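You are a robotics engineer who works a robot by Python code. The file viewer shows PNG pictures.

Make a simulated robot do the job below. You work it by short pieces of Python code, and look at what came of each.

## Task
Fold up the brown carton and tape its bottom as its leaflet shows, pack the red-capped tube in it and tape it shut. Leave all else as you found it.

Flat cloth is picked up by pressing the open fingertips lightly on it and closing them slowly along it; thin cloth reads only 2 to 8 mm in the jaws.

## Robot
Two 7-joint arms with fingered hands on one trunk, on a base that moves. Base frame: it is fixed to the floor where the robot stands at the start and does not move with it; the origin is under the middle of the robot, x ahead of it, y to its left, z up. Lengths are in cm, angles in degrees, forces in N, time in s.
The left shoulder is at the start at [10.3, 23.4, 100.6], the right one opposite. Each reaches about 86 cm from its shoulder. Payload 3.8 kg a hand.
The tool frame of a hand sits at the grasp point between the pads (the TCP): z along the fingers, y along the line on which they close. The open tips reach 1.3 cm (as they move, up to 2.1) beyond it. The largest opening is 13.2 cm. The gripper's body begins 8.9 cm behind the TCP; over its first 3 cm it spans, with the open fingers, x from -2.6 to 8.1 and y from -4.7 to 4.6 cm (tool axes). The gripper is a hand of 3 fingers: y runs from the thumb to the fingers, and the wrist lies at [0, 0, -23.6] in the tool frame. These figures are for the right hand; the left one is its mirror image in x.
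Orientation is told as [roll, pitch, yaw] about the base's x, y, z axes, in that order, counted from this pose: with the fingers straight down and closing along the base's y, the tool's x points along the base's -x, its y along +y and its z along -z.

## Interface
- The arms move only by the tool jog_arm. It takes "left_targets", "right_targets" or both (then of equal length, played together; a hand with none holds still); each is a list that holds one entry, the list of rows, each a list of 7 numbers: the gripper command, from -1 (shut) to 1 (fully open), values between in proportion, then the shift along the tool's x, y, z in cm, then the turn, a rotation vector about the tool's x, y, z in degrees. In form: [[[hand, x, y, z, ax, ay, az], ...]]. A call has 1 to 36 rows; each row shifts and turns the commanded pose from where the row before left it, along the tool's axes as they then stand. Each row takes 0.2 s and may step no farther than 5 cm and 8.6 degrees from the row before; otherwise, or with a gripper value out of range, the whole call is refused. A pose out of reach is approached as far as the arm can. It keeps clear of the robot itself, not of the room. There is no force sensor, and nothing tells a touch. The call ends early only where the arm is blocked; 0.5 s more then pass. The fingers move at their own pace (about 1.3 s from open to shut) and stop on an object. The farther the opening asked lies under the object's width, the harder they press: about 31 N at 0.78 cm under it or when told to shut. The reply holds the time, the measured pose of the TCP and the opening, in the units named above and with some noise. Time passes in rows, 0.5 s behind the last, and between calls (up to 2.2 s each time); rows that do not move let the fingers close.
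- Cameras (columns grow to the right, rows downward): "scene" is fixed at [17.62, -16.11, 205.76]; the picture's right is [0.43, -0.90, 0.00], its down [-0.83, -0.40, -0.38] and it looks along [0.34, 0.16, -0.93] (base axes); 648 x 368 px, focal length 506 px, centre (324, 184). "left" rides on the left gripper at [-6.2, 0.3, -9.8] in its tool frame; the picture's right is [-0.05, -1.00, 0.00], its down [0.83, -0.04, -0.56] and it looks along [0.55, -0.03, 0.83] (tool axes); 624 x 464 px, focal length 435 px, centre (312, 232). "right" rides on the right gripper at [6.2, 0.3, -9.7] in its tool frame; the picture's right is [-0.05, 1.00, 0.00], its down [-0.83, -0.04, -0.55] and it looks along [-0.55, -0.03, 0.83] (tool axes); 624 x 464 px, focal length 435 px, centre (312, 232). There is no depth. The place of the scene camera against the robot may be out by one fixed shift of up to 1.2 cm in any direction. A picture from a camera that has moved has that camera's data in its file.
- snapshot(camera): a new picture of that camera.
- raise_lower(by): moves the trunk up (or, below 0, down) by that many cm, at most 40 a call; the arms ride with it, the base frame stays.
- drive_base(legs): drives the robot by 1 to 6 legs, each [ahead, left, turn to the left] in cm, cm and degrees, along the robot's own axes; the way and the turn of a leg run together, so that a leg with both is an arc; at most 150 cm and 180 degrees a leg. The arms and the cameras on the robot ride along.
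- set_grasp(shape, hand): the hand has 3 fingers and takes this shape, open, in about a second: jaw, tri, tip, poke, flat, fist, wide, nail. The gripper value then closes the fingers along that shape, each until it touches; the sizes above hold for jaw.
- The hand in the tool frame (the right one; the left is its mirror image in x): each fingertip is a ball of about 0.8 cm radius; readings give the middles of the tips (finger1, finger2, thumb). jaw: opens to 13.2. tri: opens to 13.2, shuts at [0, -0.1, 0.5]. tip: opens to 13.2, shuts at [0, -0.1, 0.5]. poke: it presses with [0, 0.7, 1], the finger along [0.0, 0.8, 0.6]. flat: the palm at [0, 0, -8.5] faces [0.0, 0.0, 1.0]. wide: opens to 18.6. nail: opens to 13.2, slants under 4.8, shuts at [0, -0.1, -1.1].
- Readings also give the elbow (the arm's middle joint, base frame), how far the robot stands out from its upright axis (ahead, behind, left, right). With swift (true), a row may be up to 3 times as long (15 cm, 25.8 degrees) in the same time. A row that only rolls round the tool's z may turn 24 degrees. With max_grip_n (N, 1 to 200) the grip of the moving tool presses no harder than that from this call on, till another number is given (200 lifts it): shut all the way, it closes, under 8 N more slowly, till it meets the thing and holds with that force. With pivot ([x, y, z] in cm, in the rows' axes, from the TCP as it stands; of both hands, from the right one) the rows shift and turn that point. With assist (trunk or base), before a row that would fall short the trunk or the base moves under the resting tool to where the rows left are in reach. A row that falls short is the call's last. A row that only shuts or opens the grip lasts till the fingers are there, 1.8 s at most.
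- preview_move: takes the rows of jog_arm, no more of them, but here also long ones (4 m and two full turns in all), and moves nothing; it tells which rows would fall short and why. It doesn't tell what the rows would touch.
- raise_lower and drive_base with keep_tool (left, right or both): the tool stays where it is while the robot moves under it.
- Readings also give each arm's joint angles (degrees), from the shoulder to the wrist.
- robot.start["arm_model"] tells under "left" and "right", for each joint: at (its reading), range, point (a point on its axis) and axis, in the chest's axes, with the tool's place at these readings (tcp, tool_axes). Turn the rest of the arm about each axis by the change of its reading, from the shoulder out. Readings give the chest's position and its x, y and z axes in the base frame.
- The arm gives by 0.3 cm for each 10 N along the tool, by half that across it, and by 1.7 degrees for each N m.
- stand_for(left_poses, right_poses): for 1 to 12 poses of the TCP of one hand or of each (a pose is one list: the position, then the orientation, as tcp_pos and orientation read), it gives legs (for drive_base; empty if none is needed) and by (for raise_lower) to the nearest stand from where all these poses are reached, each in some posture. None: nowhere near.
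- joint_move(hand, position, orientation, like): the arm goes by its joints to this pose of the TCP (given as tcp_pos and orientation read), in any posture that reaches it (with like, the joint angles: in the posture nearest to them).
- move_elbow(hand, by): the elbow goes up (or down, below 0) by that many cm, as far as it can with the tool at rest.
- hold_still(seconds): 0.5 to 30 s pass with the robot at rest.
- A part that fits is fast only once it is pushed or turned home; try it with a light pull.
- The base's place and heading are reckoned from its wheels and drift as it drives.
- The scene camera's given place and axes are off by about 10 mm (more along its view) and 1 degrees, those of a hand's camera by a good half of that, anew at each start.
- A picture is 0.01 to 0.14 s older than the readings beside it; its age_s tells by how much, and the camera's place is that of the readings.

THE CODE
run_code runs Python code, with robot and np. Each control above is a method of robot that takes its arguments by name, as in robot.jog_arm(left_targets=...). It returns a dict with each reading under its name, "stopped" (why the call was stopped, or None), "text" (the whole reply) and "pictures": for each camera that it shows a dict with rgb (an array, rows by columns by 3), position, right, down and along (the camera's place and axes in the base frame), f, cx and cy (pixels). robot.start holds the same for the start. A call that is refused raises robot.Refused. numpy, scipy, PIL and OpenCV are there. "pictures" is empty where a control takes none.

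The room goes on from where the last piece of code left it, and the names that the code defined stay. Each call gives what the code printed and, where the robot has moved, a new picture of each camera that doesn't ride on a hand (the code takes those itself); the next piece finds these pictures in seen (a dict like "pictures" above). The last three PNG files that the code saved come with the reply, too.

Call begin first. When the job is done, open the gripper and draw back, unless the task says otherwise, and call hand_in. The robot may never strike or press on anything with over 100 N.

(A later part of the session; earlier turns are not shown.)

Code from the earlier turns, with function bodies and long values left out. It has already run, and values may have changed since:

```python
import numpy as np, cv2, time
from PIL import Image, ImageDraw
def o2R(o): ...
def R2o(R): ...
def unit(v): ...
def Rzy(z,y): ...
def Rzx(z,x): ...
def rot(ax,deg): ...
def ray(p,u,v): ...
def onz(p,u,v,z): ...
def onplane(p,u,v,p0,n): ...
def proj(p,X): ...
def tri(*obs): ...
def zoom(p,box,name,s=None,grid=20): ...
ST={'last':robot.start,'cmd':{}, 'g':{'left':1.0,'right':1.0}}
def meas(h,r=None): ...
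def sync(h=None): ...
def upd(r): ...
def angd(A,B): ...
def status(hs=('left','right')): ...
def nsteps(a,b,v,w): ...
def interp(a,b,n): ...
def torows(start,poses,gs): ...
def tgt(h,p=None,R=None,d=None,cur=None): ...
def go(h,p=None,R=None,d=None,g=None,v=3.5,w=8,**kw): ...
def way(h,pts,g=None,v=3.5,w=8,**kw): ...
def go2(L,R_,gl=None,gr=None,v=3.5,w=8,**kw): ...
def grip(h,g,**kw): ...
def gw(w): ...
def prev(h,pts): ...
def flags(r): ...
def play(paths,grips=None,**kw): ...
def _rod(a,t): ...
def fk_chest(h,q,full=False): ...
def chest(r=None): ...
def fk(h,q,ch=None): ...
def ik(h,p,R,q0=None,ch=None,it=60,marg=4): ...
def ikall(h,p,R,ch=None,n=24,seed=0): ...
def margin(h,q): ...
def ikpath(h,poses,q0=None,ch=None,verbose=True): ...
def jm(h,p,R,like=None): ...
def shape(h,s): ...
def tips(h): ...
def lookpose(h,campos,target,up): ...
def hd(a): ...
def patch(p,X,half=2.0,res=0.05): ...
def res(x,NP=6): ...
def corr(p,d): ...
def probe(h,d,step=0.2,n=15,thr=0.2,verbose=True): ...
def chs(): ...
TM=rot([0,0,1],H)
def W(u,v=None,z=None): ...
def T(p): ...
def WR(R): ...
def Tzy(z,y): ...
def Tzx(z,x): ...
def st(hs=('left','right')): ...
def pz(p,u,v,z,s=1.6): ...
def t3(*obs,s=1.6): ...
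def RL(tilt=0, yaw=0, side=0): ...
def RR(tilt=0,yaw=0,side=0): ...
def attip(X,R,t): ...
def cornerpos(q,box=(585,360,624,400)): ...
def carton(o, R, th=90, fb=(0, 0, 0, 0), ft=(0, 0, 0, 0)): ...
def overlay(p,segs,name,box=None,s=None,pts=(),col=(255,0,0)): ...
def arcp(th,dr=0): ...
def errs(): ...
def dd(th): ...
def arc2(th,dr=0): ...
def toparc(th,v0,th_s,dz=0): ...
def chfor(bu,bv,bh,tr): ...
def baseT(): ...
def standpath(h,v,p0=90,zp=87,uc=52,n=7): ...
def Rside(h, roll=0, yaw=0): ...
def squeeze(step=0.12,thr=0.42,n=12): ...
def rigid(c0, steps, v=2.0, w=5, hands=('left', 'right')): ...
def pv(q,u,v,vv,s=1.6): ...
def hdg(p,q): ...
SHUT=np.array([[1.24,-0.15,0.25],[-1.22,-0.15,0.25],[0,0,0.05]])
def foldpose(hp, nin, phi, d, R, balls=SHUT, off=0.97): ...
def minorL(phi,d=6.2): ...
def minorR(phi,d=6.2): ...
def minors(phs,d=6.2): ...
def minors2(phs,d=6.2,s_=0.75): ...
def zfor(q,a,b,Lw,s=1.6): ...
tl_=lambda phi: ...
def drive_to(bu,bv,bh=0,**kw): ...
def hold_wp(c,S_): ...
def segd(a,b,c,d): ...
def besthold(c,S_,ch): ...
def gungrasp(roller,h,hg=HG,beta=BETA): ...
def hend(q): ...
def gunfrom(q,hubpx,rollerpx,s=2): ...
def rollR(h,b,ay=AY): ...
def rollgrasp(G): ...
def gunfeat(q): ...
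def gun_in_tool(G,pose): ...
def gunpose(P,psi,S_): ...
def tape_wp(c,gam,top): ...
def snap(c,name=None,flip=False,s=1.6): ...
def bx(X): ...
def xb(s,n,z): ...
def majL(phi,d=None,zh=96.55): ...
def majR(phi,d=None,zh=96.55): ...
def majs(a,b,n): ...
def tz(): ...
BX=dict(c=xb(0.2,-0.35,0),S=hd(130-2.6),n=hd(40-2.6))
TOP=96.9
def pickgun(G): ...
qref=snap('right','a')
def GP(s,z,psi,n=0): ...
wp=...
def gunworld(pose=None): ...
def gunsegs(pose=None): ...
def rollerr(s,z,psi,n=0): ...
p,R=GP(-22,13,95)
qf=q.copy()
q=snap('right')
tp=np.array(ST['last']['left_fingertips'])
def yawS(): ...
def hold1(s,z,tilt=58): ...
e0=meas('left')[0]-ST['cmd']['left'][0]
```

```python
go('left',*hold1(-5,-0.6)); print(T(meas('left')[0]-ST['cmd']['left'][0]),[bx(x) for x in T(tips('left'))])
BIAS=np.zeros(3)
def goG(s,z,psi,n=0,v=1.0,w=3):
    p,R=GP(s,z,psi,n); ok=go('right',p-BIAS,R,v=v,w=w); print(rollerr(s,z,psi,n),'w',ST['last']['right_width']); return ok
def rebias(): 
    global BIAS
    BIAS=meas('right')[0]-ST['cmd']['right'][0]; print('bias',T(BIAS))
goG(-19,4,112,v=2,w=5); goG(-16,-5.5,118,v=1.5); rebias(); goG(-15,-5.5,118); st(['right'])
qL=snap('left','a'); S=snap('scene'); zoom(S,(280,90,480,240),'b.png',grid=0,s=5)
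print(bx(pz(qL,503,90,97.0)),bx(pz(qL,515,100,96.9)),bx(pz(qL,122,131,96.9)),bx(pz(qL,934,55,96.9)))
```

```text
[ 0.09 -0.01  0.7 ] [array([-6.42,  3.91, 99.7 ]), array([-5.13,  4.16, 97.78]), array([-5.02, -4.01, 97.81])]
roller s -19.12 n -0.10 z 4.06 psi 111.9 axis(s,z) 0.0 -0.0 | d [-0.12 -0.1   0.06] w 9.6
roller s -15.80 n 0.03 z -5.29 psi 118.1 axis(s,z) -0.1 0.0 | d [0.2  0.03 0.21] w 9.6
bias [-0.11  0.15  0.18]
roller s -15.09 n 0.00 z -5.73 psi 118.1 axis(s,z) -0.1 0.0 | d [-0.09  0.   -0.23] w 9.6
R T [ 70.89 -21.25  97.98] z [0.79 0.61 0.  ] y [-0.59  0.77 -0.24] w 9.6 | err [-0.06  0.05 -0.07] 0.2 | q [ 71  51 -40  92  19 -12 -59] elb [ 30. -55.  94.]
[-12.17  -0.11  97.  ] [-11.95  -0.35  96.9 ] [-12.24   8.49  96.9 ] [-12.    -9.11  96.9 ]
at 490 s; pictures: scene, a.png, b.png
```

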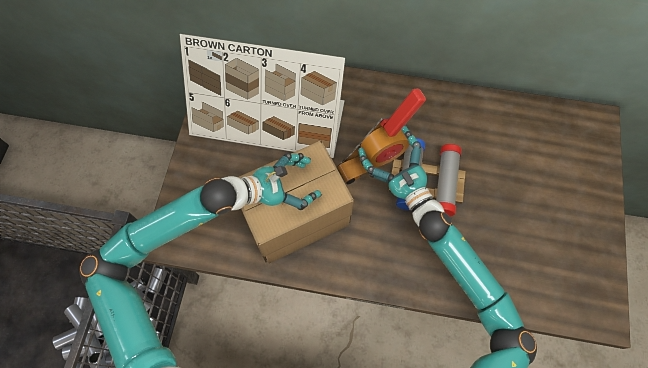

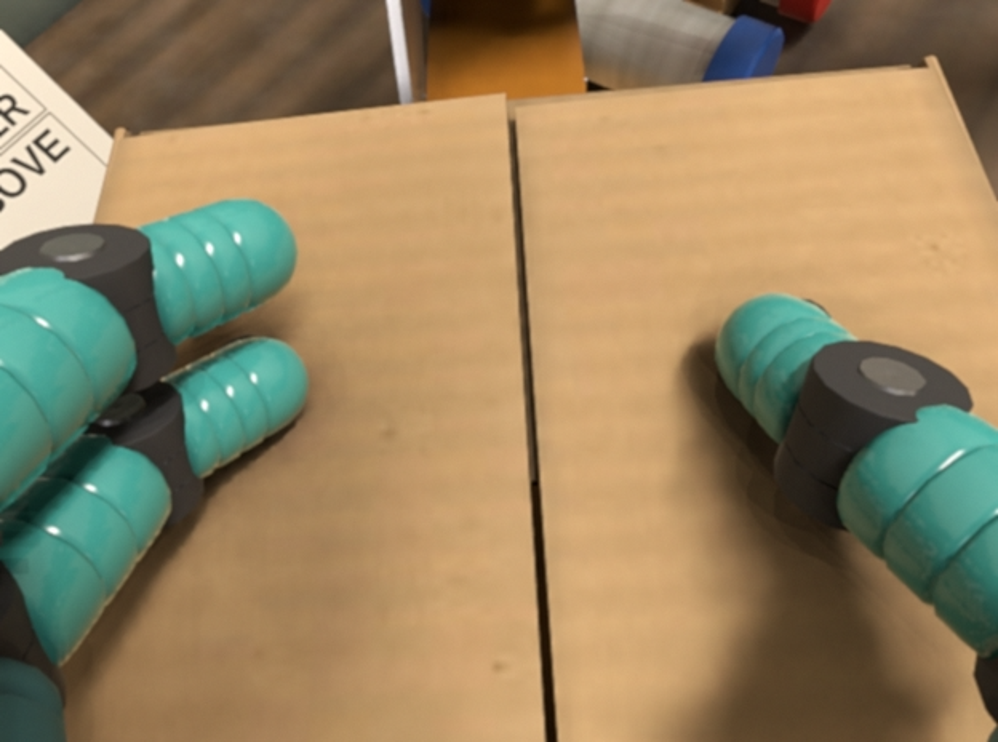

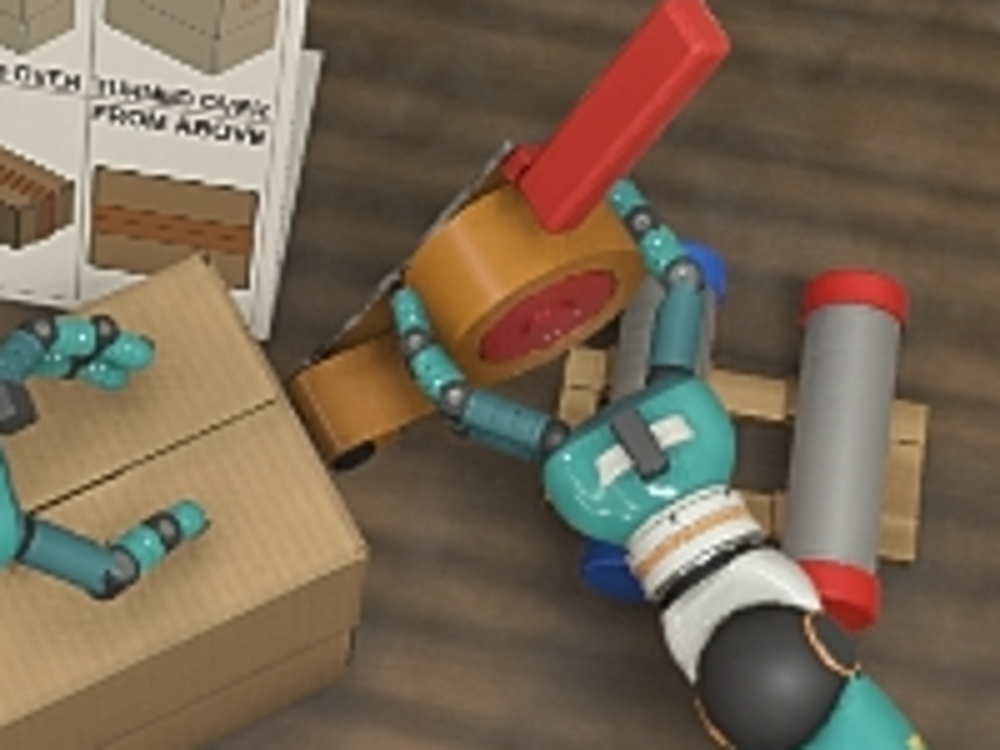

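```python
go('left',*hold1(-5,-0.42)); BIAS=W([-0.06,0.08,0.05]); NS=-0.25
for s_ in (-14.2,-13.8,-13.5,-13.25,-13.0):
    goG(s_,-5.5,118,NS)
qL=snap('left','a'); S=snap('scene'); zoom(S,(300,130,420,220),'b.png',grid=0,s=7)
```

```text
roller s -14.32 n -0.10 z -5.47 psi 118.1 axis(s,z) -0.1 -0.0 | d [-0.12  0.15  0.03] w 9.6
roller s -13.74 n -0.11 z -5.49 psi 118.1 axis(s,z) -0.0 -0.0 | d [0.06 0.14 0.01] w 9.59
roller s -13.72 n -0.19 z -5.58 psi 118.0 axis(s,z) -0.1 -0.0 | d [-0.22  0.06 -0.08] w 9.59
roller s -13.72 n -0.22 z -5.67 psi 117.7 axis(s,z) -0.2 -0.1 | d [-0.47  0.03 -0.17] w 9.6
roller s -13.51 n -0.18 z -5.49 psi 117.5 axis(s,z) -0.3 -0.1 | d [-0.51  0.07  0.01] w 9.53
at 494 s; pictures: scene, a.png, b.png
```

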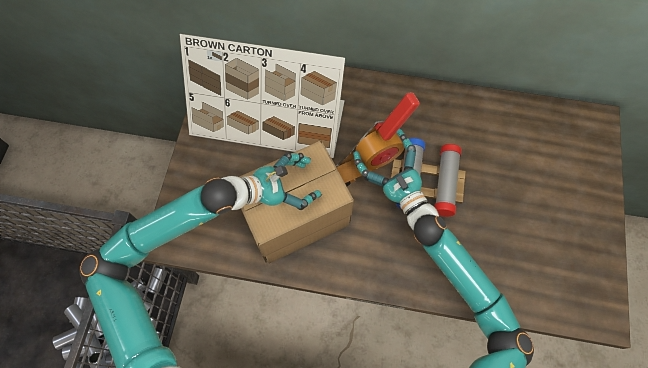

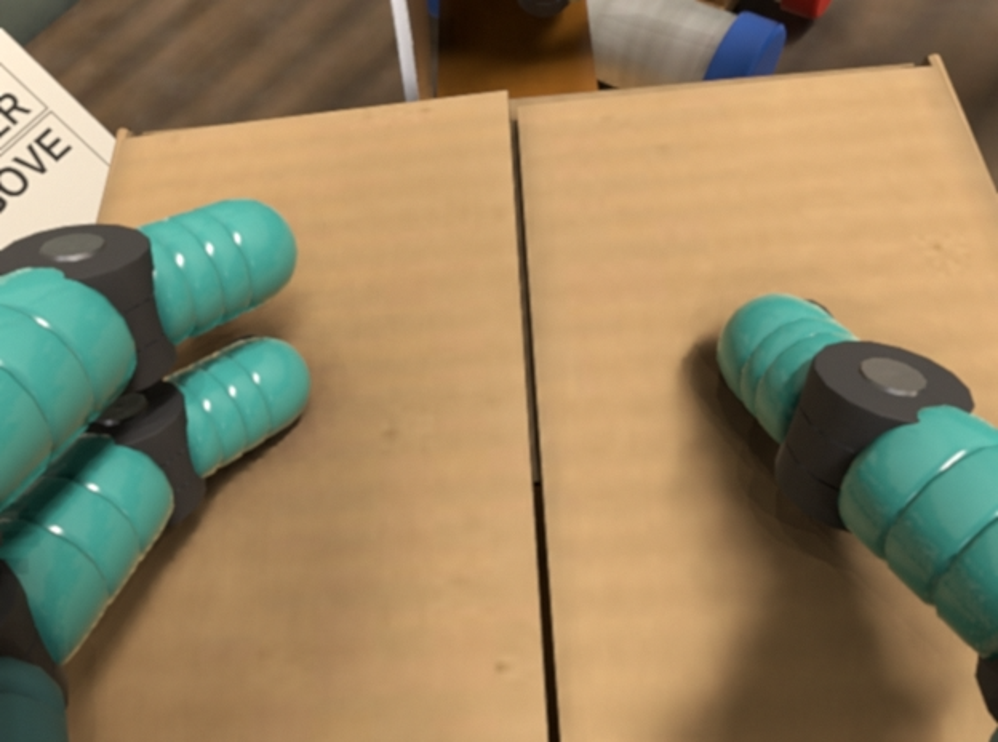

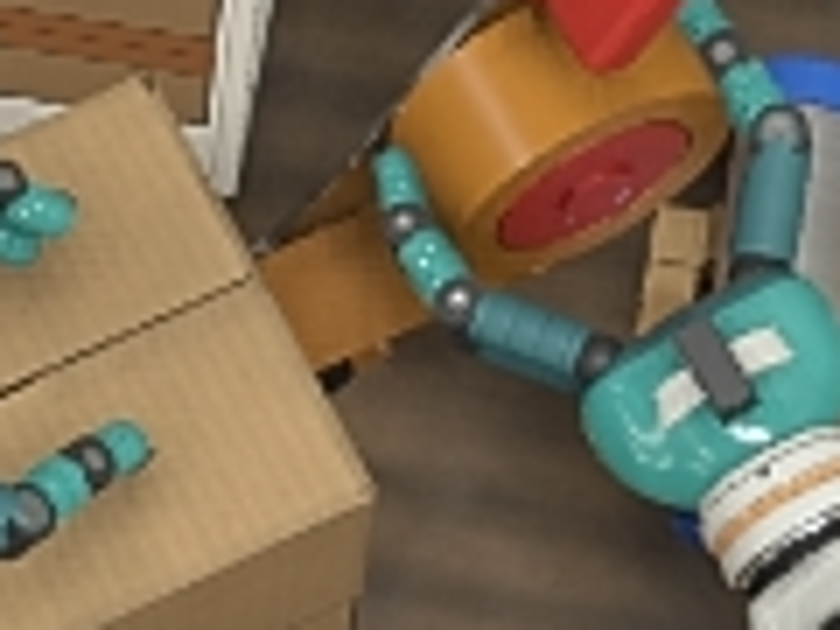

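```python
upd(robot.hold_still(seconds=1)); qa_=snap('right')
goG(-13.0,-4,118,NS,v=0.4); goG(-13.05,-2.5,118,NS,v=0.4)
qb_=snap('right'); Image.fromarray(np.hstack([qa_['rgb'],qb_['rgb']])).save('a.png'); print(ST['last']['right_fingertips'])
S=snap('scene'); zoom(S,(300,130,420,220),'b.png',grid=0,s=7)
```

```text
roller s -13.65 n -0.36 z -4.24 psi 117.2 axis(s,z) -0.3 -0.1 | d [-0.65 -0.11 -0.24] w 9.53
roller s -13.59 n -0.26 z -2.71 psi 117.5 axis(s,z) -0.0 -0.1 | d [-0.54 -0.01 -0.21] w 9.53
[[1.18, 5.68, 0.54], [-1.22, 5.49, 0.46], [0.01, -5.73, 0.5]]
at 497 s; pictures: scene, a.png, b.png
```

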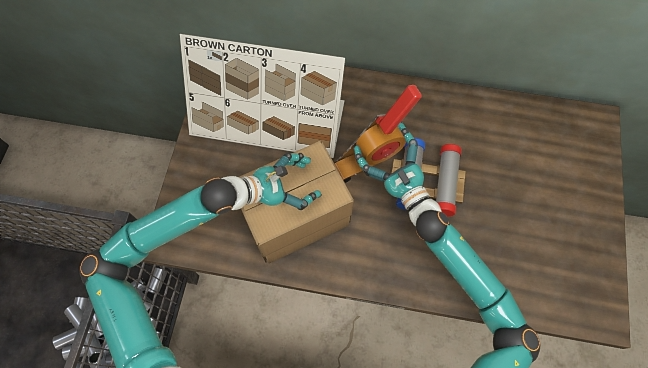

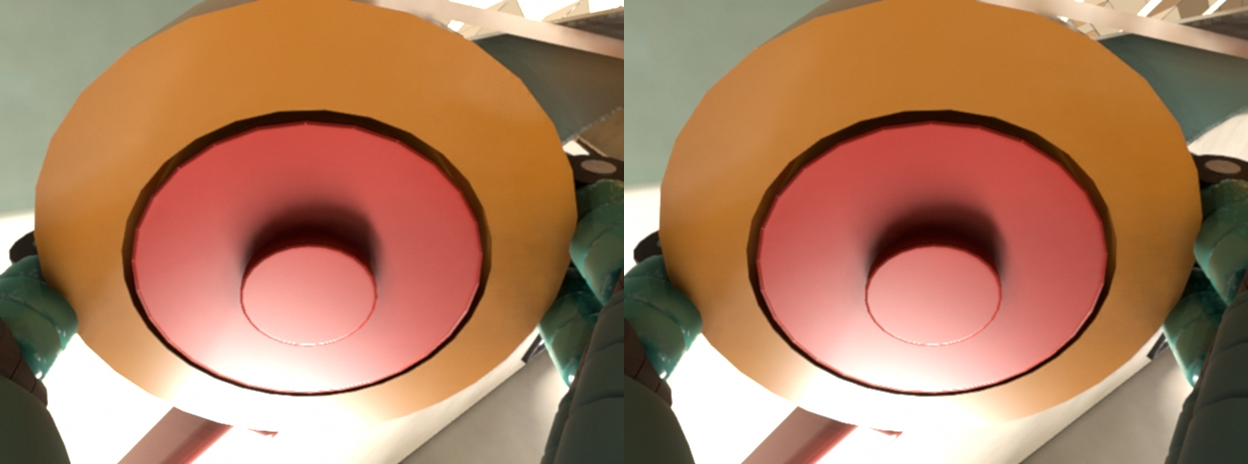

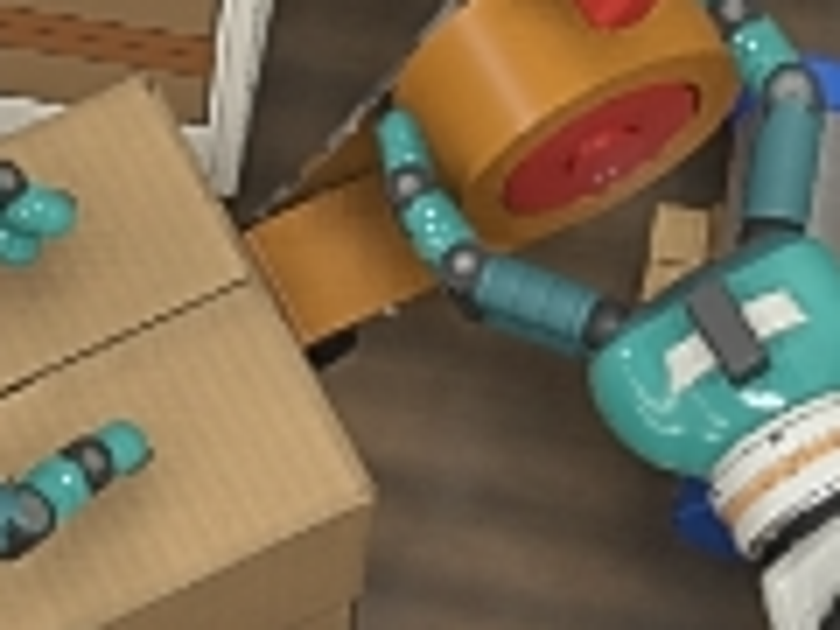

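```python
def wayG(pts,n=0,v=0.4,w=2):
    ok=way('right',[(GP(s,z,ps,n)[0]-BIAS,GP(s,z,ps,n)[1]) for s,z,ps in pts],v=v,w=w); print(rollerr(*pts[-1],n),'w',ST['last']['right_width']); return ok
wayG([(-13.15,-0.4,116),(-13.3,0.6,112),(-12.9,1.4,106)],NS); qL=snap('left','c')
wayG([(-12,1.6,100),(-11,1.5,95)],NS)
qL=snap('left','a'); S=snap('scene'); zoom(S,(290,120,410,210),'b.png',grid=0,s=7)
```

```text
roller s -13.00 n -0.35 z 1.46 psi 106.0 axis(s,z) -0.1 0.1 | d [-0.1  -0.1   0.06] w 9.54
roller s -11.29 n -0.23 z 1.42 psi 94.9 axis(s,z) -0.2 -0.1 | d [-0.29  0.02 -0.08] w 9.54
at 503 s; pictures: scene, c.png, a.png, b.png
```

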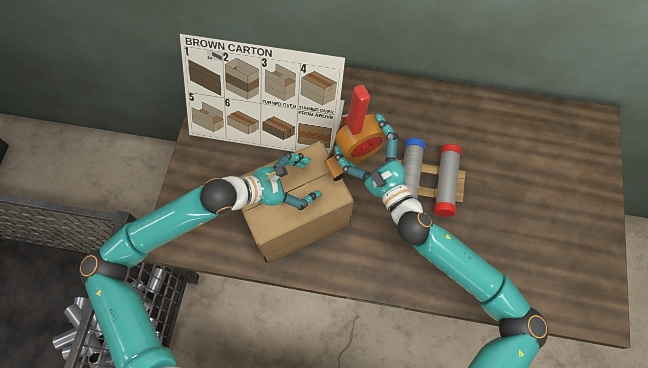

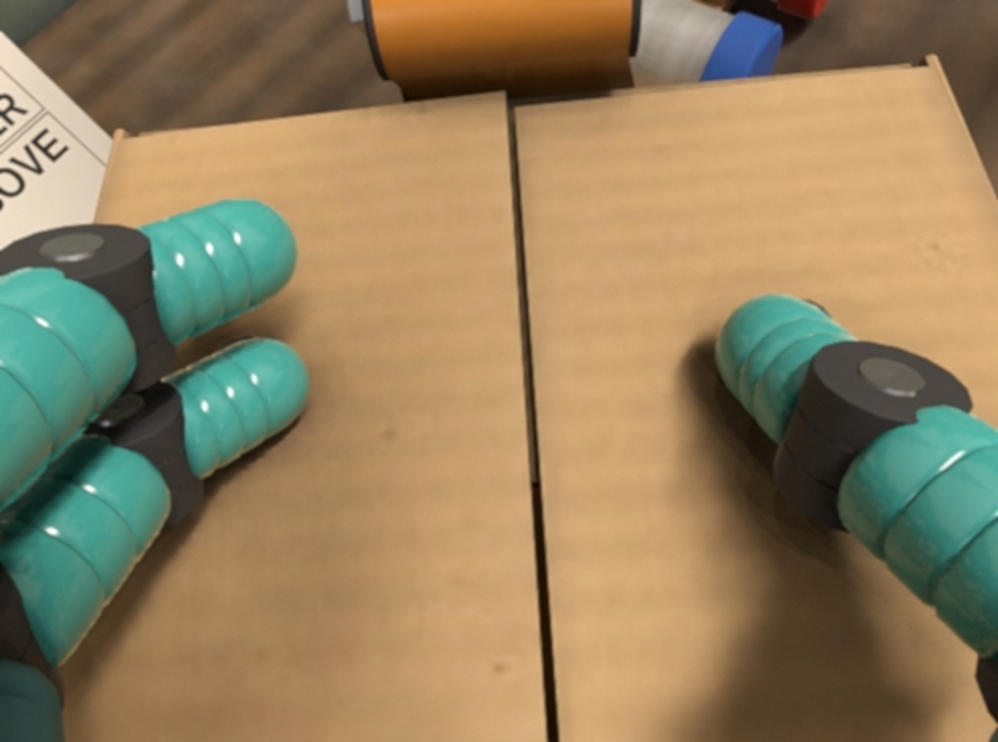

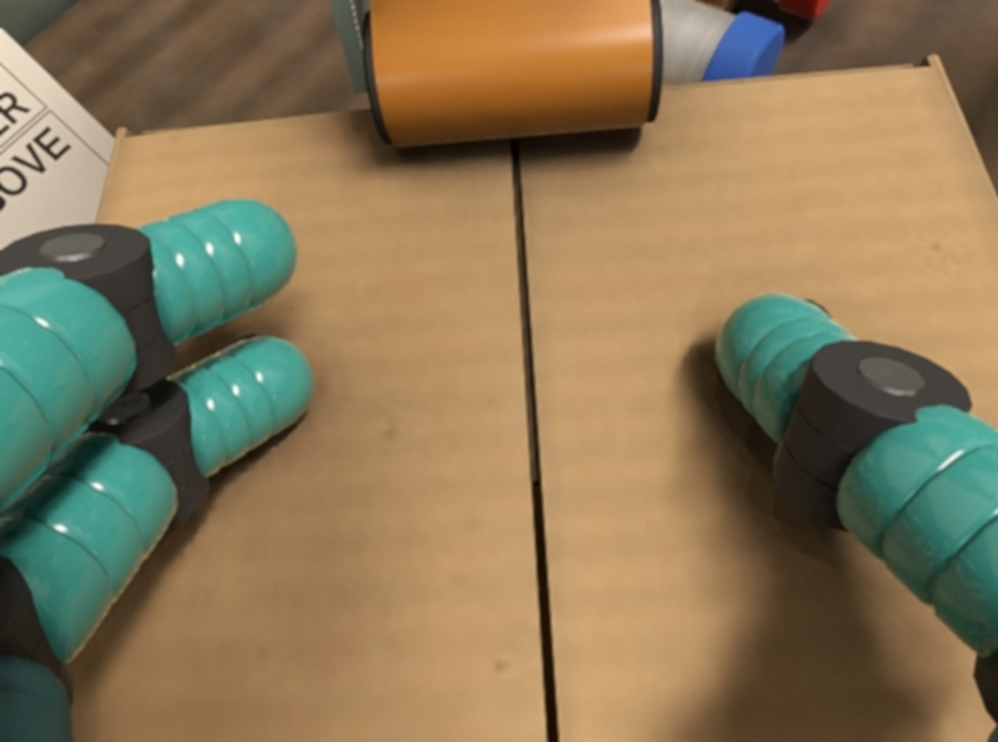

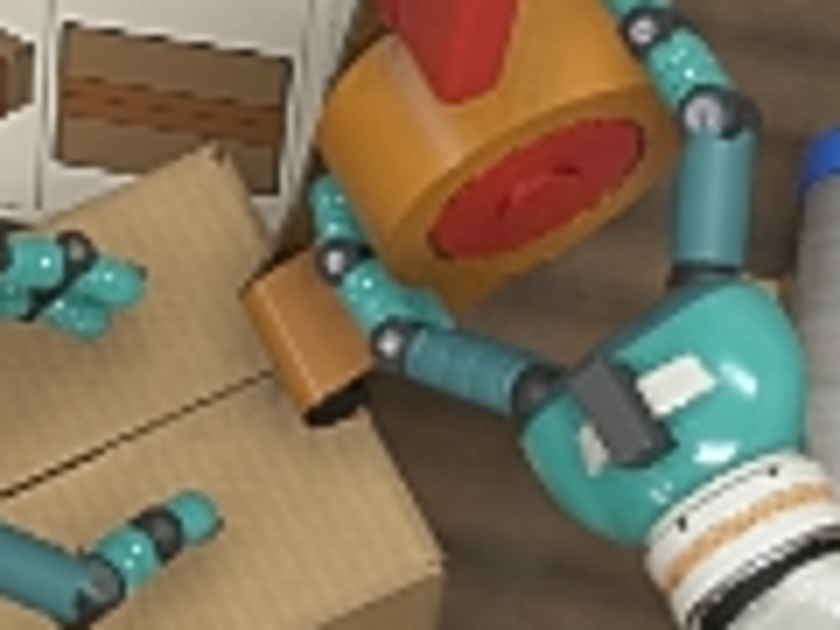

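```python
for z_ in (1.15,0.85,0.6): wayG([(-11.2,z_,92)],NS)
wayG([(-8.2,0.6,88)],NS)
qL=snap('left','a'); S=snap('scene'); zoom(S,(290,120,410,210),'b.png',grid=0,s=7); print(T(meas('left')[0]-ST['cmd']['left'][0]))
```

```text
roller s -11.24 n -0.28 z 1.18 psi 92.4 axis(s,z) -0.2 -0.2 | d [-0.04 -0.03  0.03] w 9.54
roller s -11.16 n -0.30 z 1.15 psi 92.6 axis(s,z) -0.2 0.1 | d [ 0.04 -0.05  0.3 ] w 9.53
roller s -11.15 n -0.34 z 1.12 psi 92.8 axis(s,z) 0.0 0.1 | d [ 0.05 -0.09  0.52] w 9.53
roller s -8.17 n -0.40 z 1.12 psi 88.8 axis(s,z) -0.2 0.1 | d [ 0.03 -0.15  0.52] w 9.53
[0.12 0.1  0.48]
at 508 s; pictures: scene, a.png, b.png
```

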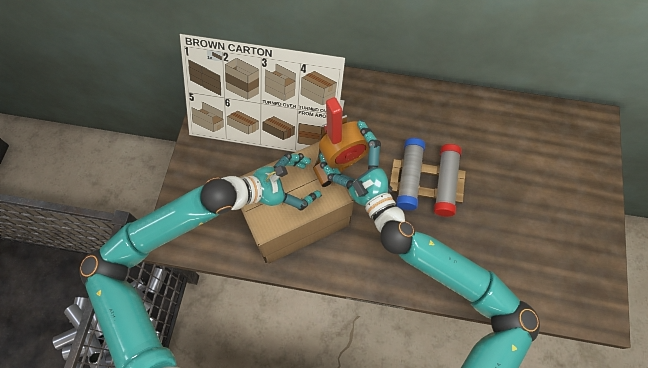

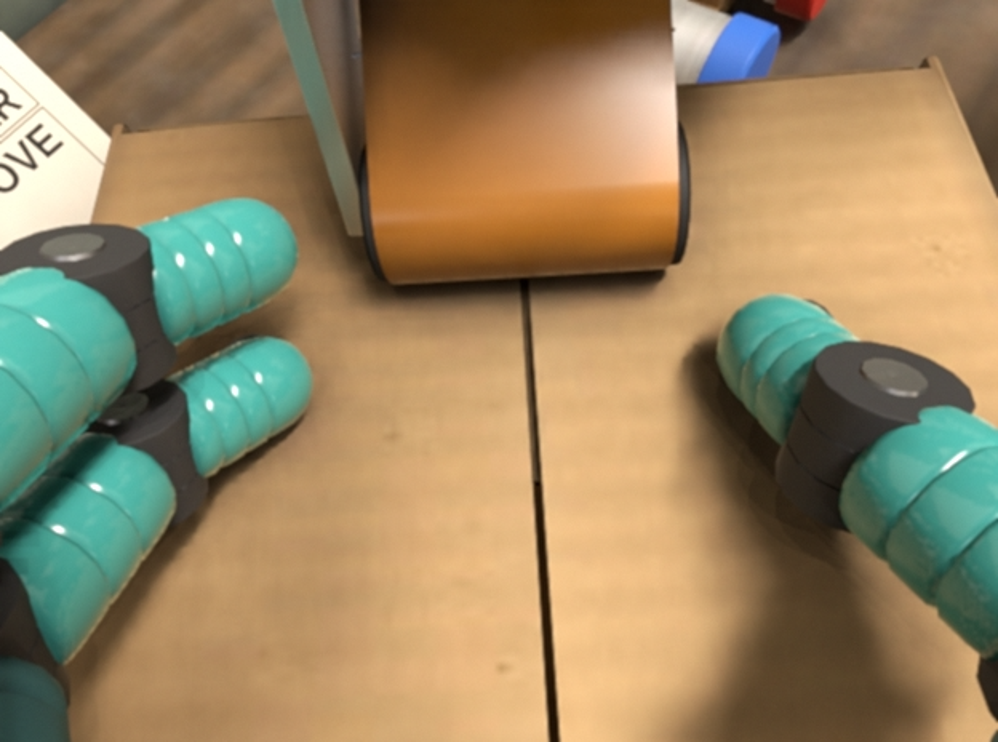

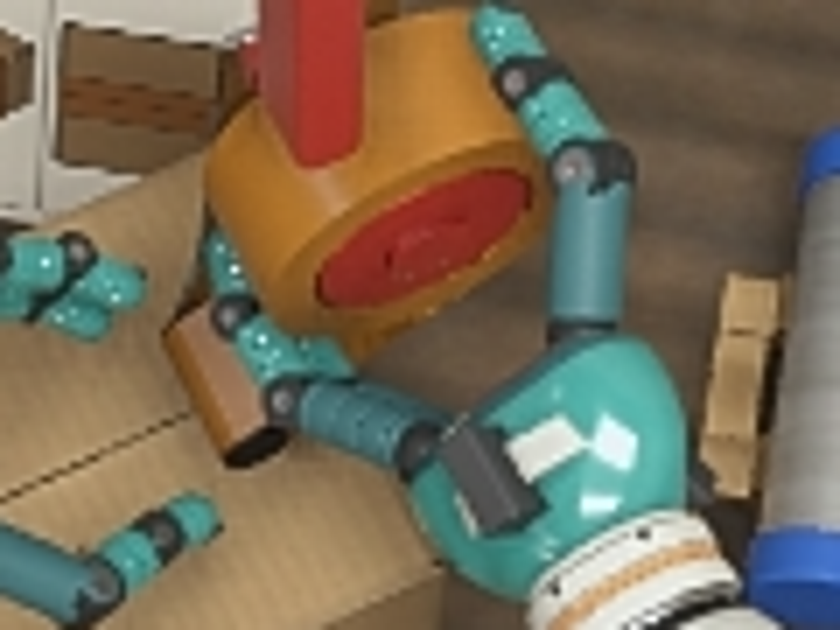

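```python
go('left',*hold1(-5,1.0),v=0.35); qL=snap('left','c'); print(rollerr(-8.2,0.6,88,NS))
go('left',*hold1(7,1.2),v=2); e0=meas('left')[0]-ST['cmd']['left'][0]; print(T(e0))
go('left',*hold1(7,-0.35),v=0.5); print(T(meas('left')[0]-ST['cmd']['left'][0]),[bx(x) for x in T(tips('left'))]); st(['left'])
qL=snap('left','a')
```

```text
roller s -8.18 n -0.35 z 1.12 psi 88.8 axis(s,z) -0.2 0.1 | d [ 0.02 -0.1   0.52]
[ 0.09  0.04 -0.16]
[0.1  0.15 0.35] [array([ 5.69,  4.02, 99.57]), array([ 7.01,  4.33, 97.66]), array([ 7.13, -3.88, 97.75])]
L T [50.88  4.18 98.46] z [ 0.52 -0.68 -0.52] y [0.83 0.54 0.12] w 6.4 | err [0.1  0.15 0.35] 0.7 | q [  51   86  -15  123  -84   41 -104] elb [ 17.  40. 106.]
at 513 s; pictures: scene, c.png, a.png
```

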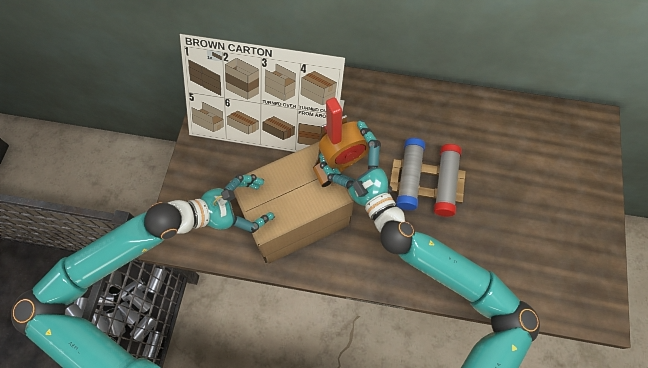

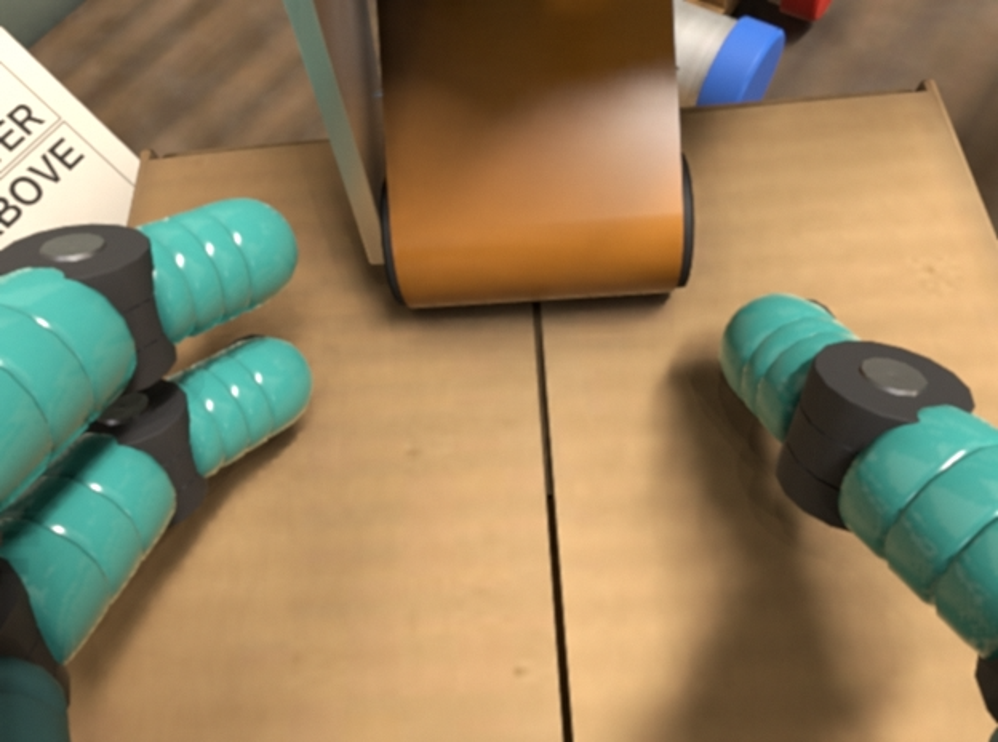

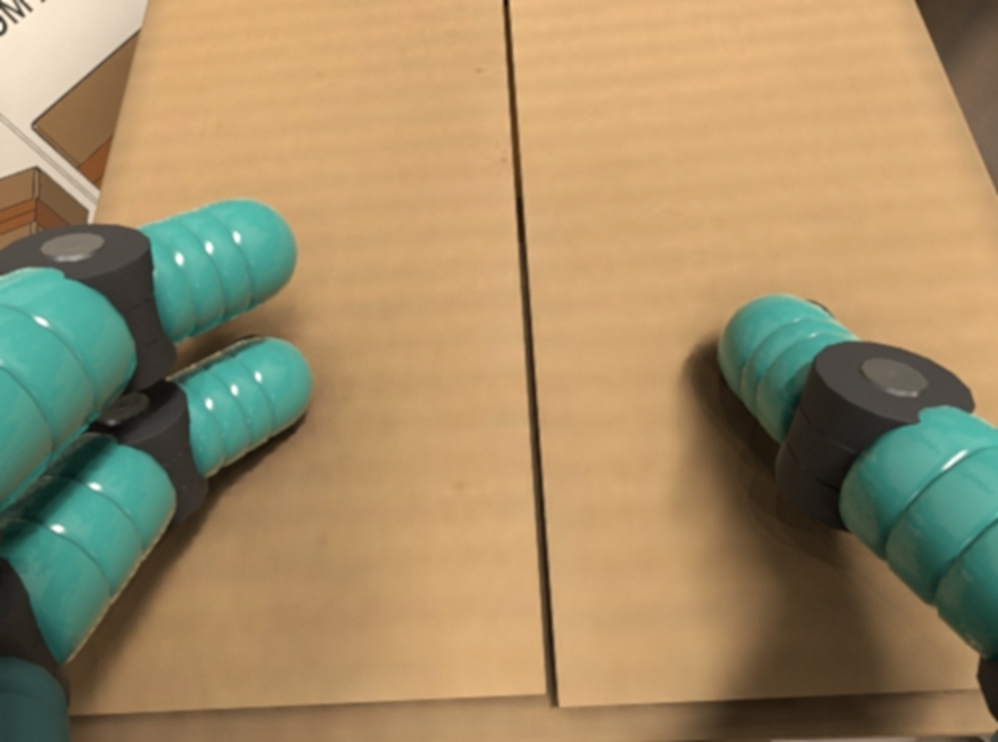

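```python
print('seam',bx(pz(qL,505,2,96.9)),bx(pz(qL,553,700,96.9)),'flap ends',bx(pz(qL,300,707,96.9)),bx(pz(qL,800,697,96.9)))
wayG([(-3,0.62,80)],-0.15,v=0.5); wayG([(3,0.65,72)],-0.1,v=0.5)
qL=snap('left','a'); S=snap('scene'); zoom(S,(240,110,400,230),'b.png',grid=0,s=5.5); print(T(meas('left')[0]-ST['cmd']['left'][0]))
```

```text
seam [-3.01 -0.36 96.9 ] [11.73 -0.22 96.9 ] flap ends [11.63  3.52 96.9 ] [11.88 -3.7  96.9 ]
roller s -3.07 n -0.12 z 1.02 psi 80.3 axis(s,z) -0.1 0.2 | d [-0.07  0.03  0.4 ] w 9.52
roller s 2.95 n -0.05 z 1.11 psi 72.2 axis(s,z) -0.2 0.3 | d [-0.05  0.05  0.46] w 9.53
[0.11 0.17 0.32]
at 520 s; pictures: scene, a.png, b.png
```

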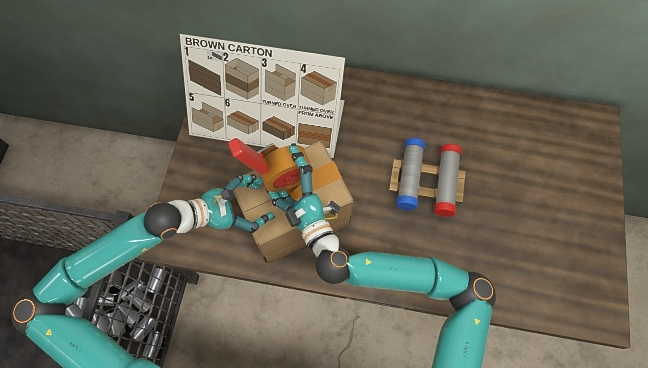

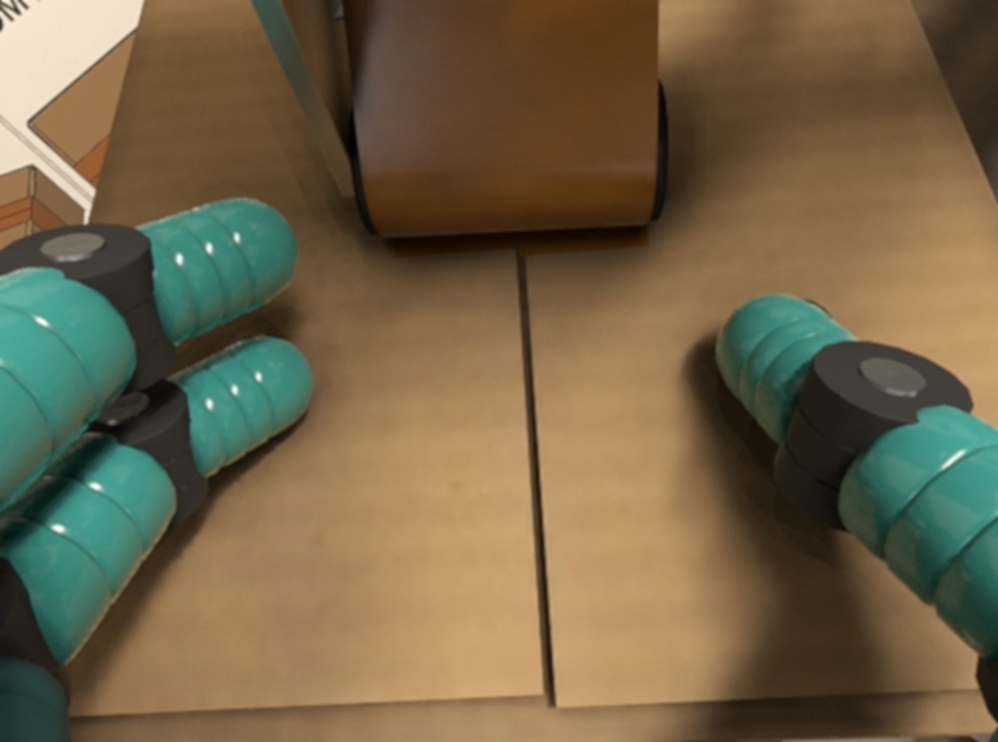

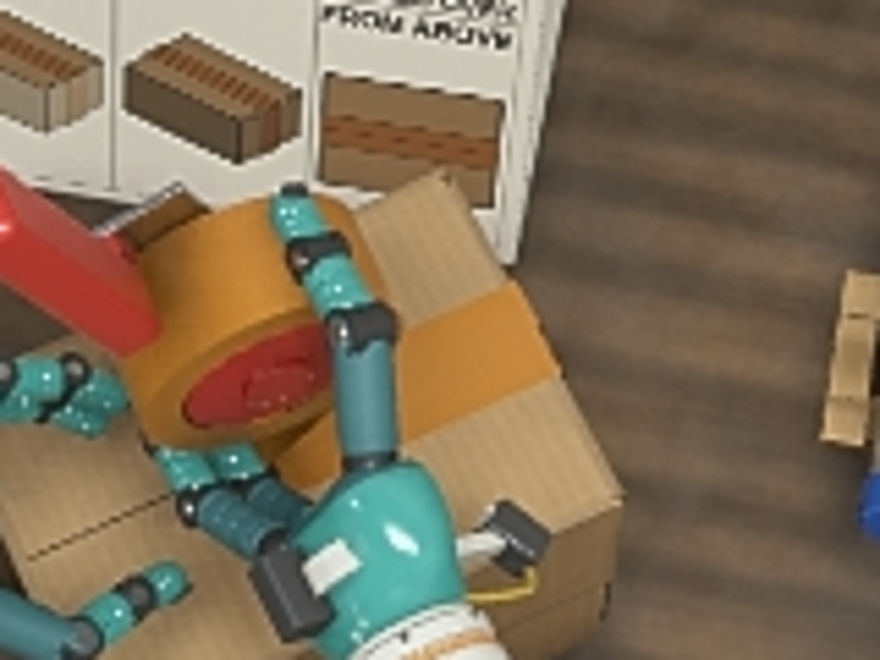

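```python
def hold2(z,s=9,n=7.4):
    R=RL(-25,np.degrees(np.arctan2(*(BX['S']+BX['n'])[1::-1])))
    B=SHUT@(TM.T@R).T; k=np.argmin(B[:,2]); return attip(xb(s,n,TOP+0.8+z),R,SHUT[k]),R
p1,R1=hold1(20,3); p2=W(xb(20,16,TOP+7)); 
pa=[hold1(7,1.5),(p1,R1),(p2,RL(25,-20)),(W(xb(16,16,TOP+6)),hold2(0)[1]),hold2(3),hold2(0)]
r=prev('left',pa); ikpath('left',pa)
if 'every row' in r['text']:
    go('left',*pa[0],v=0.5); way('left',pa[1:5],g=-1,v=2.5,w=7); upd(robot.hold_still(seconds=1.5)); e0=meas('left')[0]-ST['cmd']['left'][0]; print(T(e0),ST['last']['left_width'])
    go('left',*hold2(-0.4),v=0.7); print(T(meas('left')[0]-ST['cmd']['left'][0]),[bx(x) for x in T(tips('left'))]); st()
    print(rollerr(3,0.65,72,-0.1)); qL=snap('left','a')
```

```text
every row is in reach
left fingertips at the last pose, as now bent (base frame): [[47.1, 23.5, 97.3], [47.3, 21.3, 98.4], [55.2, 23.5, 97.9]]
[  53   87  -15  123  -83   43 -103] 0.0 0.0 elb [  6.  43. 107.]
[ -34   94   63  123  -47   38 -138] 0.0 0.0 elb [ -8.  42. 114.]
[-39 125  76  85 -69  71 -87] 0.0 0.0 elb [  8.  40. 121.]
[-51 143  75  48 -40  93  -1] 3.1 4.7 elb [ 17.  36. 120.]
[-39 143  63  66 -34  79  13] 4.1 8.5 elb [ 17.  35. 123.]
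[-62 143 100  66 -56  86  20] 3.7 7.0 elb [ 18.  36. 117.]
[0.02 0.03 0.15] 0.0
[-0.16  0.01  0.55] [array([ 9.1 ,  7.14, 97.8 ]), array([ 7.8 ,  5.48, 98.79]), array([ 8.47,  6.28, 98.5 ])]
L T [55.07  9.11 98.59] z [-0.05 -0.42 -0.91] y [-0.99  0.14 -0.  ] w 0.0 | err [-0.16  0.01  0.55] 0.4 | q [115  74 -77  78 -56  86  23] elb [ 30.  32. 117.]
R T [ 54.98  -0.58 109.84] z [0.79 0.61 0.01] y [-0.3   0.4  -0.87] w 9.44 | err [-0.04  0.05  0.32] 0.6 | q [ 95  36 -56 118   1 -62 -79] elb [ 38. -44. 102.]
roller s 3.02 n 0.02 z 0.92 psi 72.2 axis(s,z) -0.3 0.5 | d [0.02 0.12 0.27]
at 534 s; pictures: scene, a.png
```

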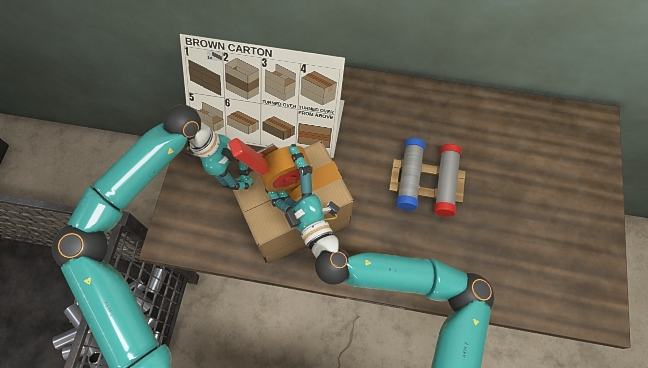

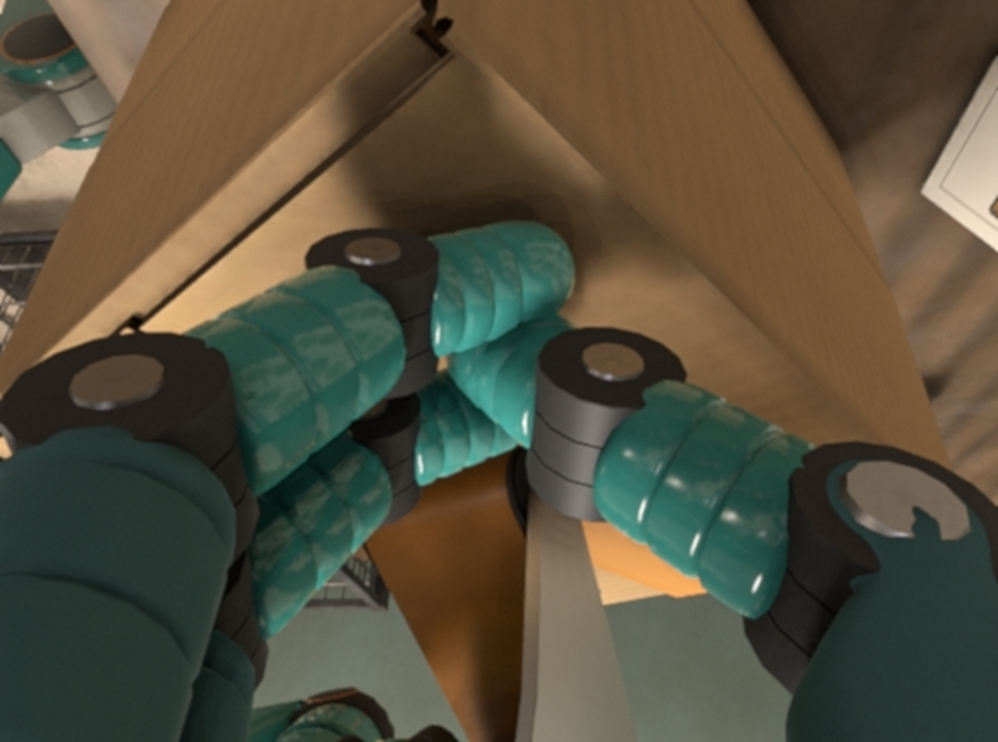

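```python
wayG([(7,0.55,58),(11.3,0.55,36)],-0.15,v=0.45,w=2.5)
q=snap('right'); qL=snap('left'); Image.fromarray(np.hstack([qL['rgb'][::-1,::-1],q['rgb']])).save('a.png'); print(ST['last']['right_fingertips']); st()
S=snap('scene'); zoom(S,(190,130,370,270),'b.png',grid=0,s=5)
```

```text
roller s 10.87 n -0.25 z 0.88 psi 34.8 axis(s,z) -0.2 0.2 | d [-0.43 -0.1   0.33] w 9.38
[[1.17, 5.53, 0.47], [-1.27, 5.31, 0.64], [0.06, -6.09, 0.38]]
L T [55.11  9.24 98.46] z [-0.05 -0.42 -0.91] y [-0.99  0.13 -0.  ] w 0.0 | err [-0.12  0.14  0.42] 0.3 | q [115  74 -77  78 -56  86  23] elb [ 30.  32. 116.]
R T [ 45.38  11.7  108.63] z [ 0.79  0.61 -0.  ] y [ 0.08 -0.1  -0.99] w 9.38 | err [-0.03 -0.16  0.26] 1.2 | q [ 113   17  -73  111   -2  -81 -100] elb [ 38. -30. 108.]
at 541 s; pictures: scene, a.png, b.png
```

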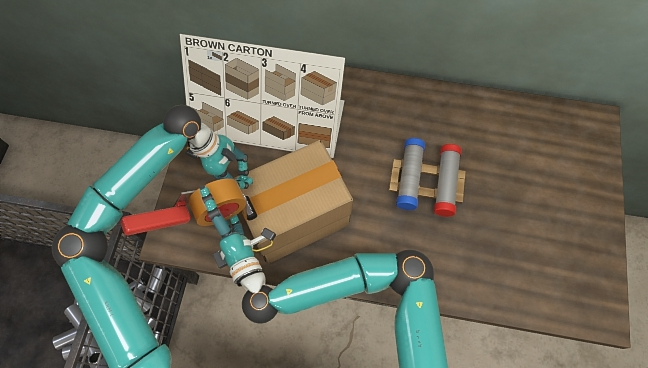

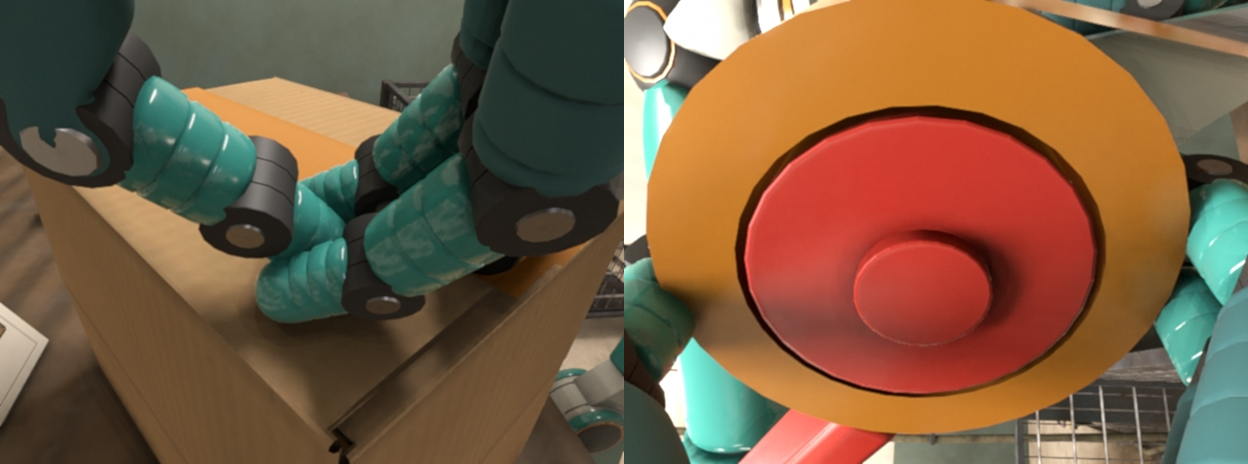

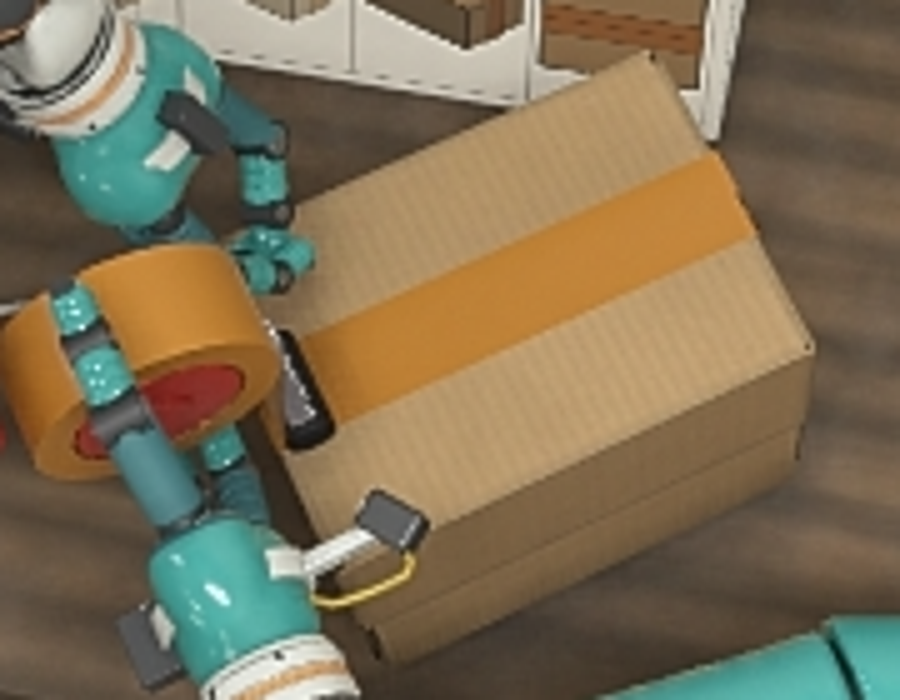

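```python
NS=-0.15
wayG([(12.2,0.8,32),(12.9,0.65,30)],NS,v=0.3); wayG([(13.4,0.1,28),(13.5,-0.6,27)],NS,v=0.3); wayG([(13.4,-3,27)],NS,v=0.4)
q=snap('right'); qL=snap('left'); Image.fromarray(np.hstack([qL['rgb'][::-1,::-1],q['rgb']])).save('a.png'); print(ST['last']['right_fingertips']); print(T(meas('left')[0]-ST['cmd']['left'][0]))
S=snap('scene'); zoom(S,(190,130,370,270),'b.png',grid=0,s=5)
```

```text
roller s 12.90 n -0.24 z 0.56 psi 30.3 axis(s,z) 0.2 0.3 | d [ 0.   -0.09 -0.09] w 9.49
roller s 13.44 n -0.14 z -0.77 psi 28.6 axis(s,z) -0.3 0.2 | d [-0.06  0.01 -0.17] w 9.32
roller s 13.28 n -0.04 z -3.12 psi 27.0 axis(s,z) -0.2 0.1 | d [-0.12  0.11 -0.12] w 9.37
[[1.25, 5.79, 0.49], [-1.16, 5.49, 0.6], [-0.01, -5.71, 0.44]]
[-0.05  0.07  0.48]
at 549 s; pictures: scene, a.png, b.png
```

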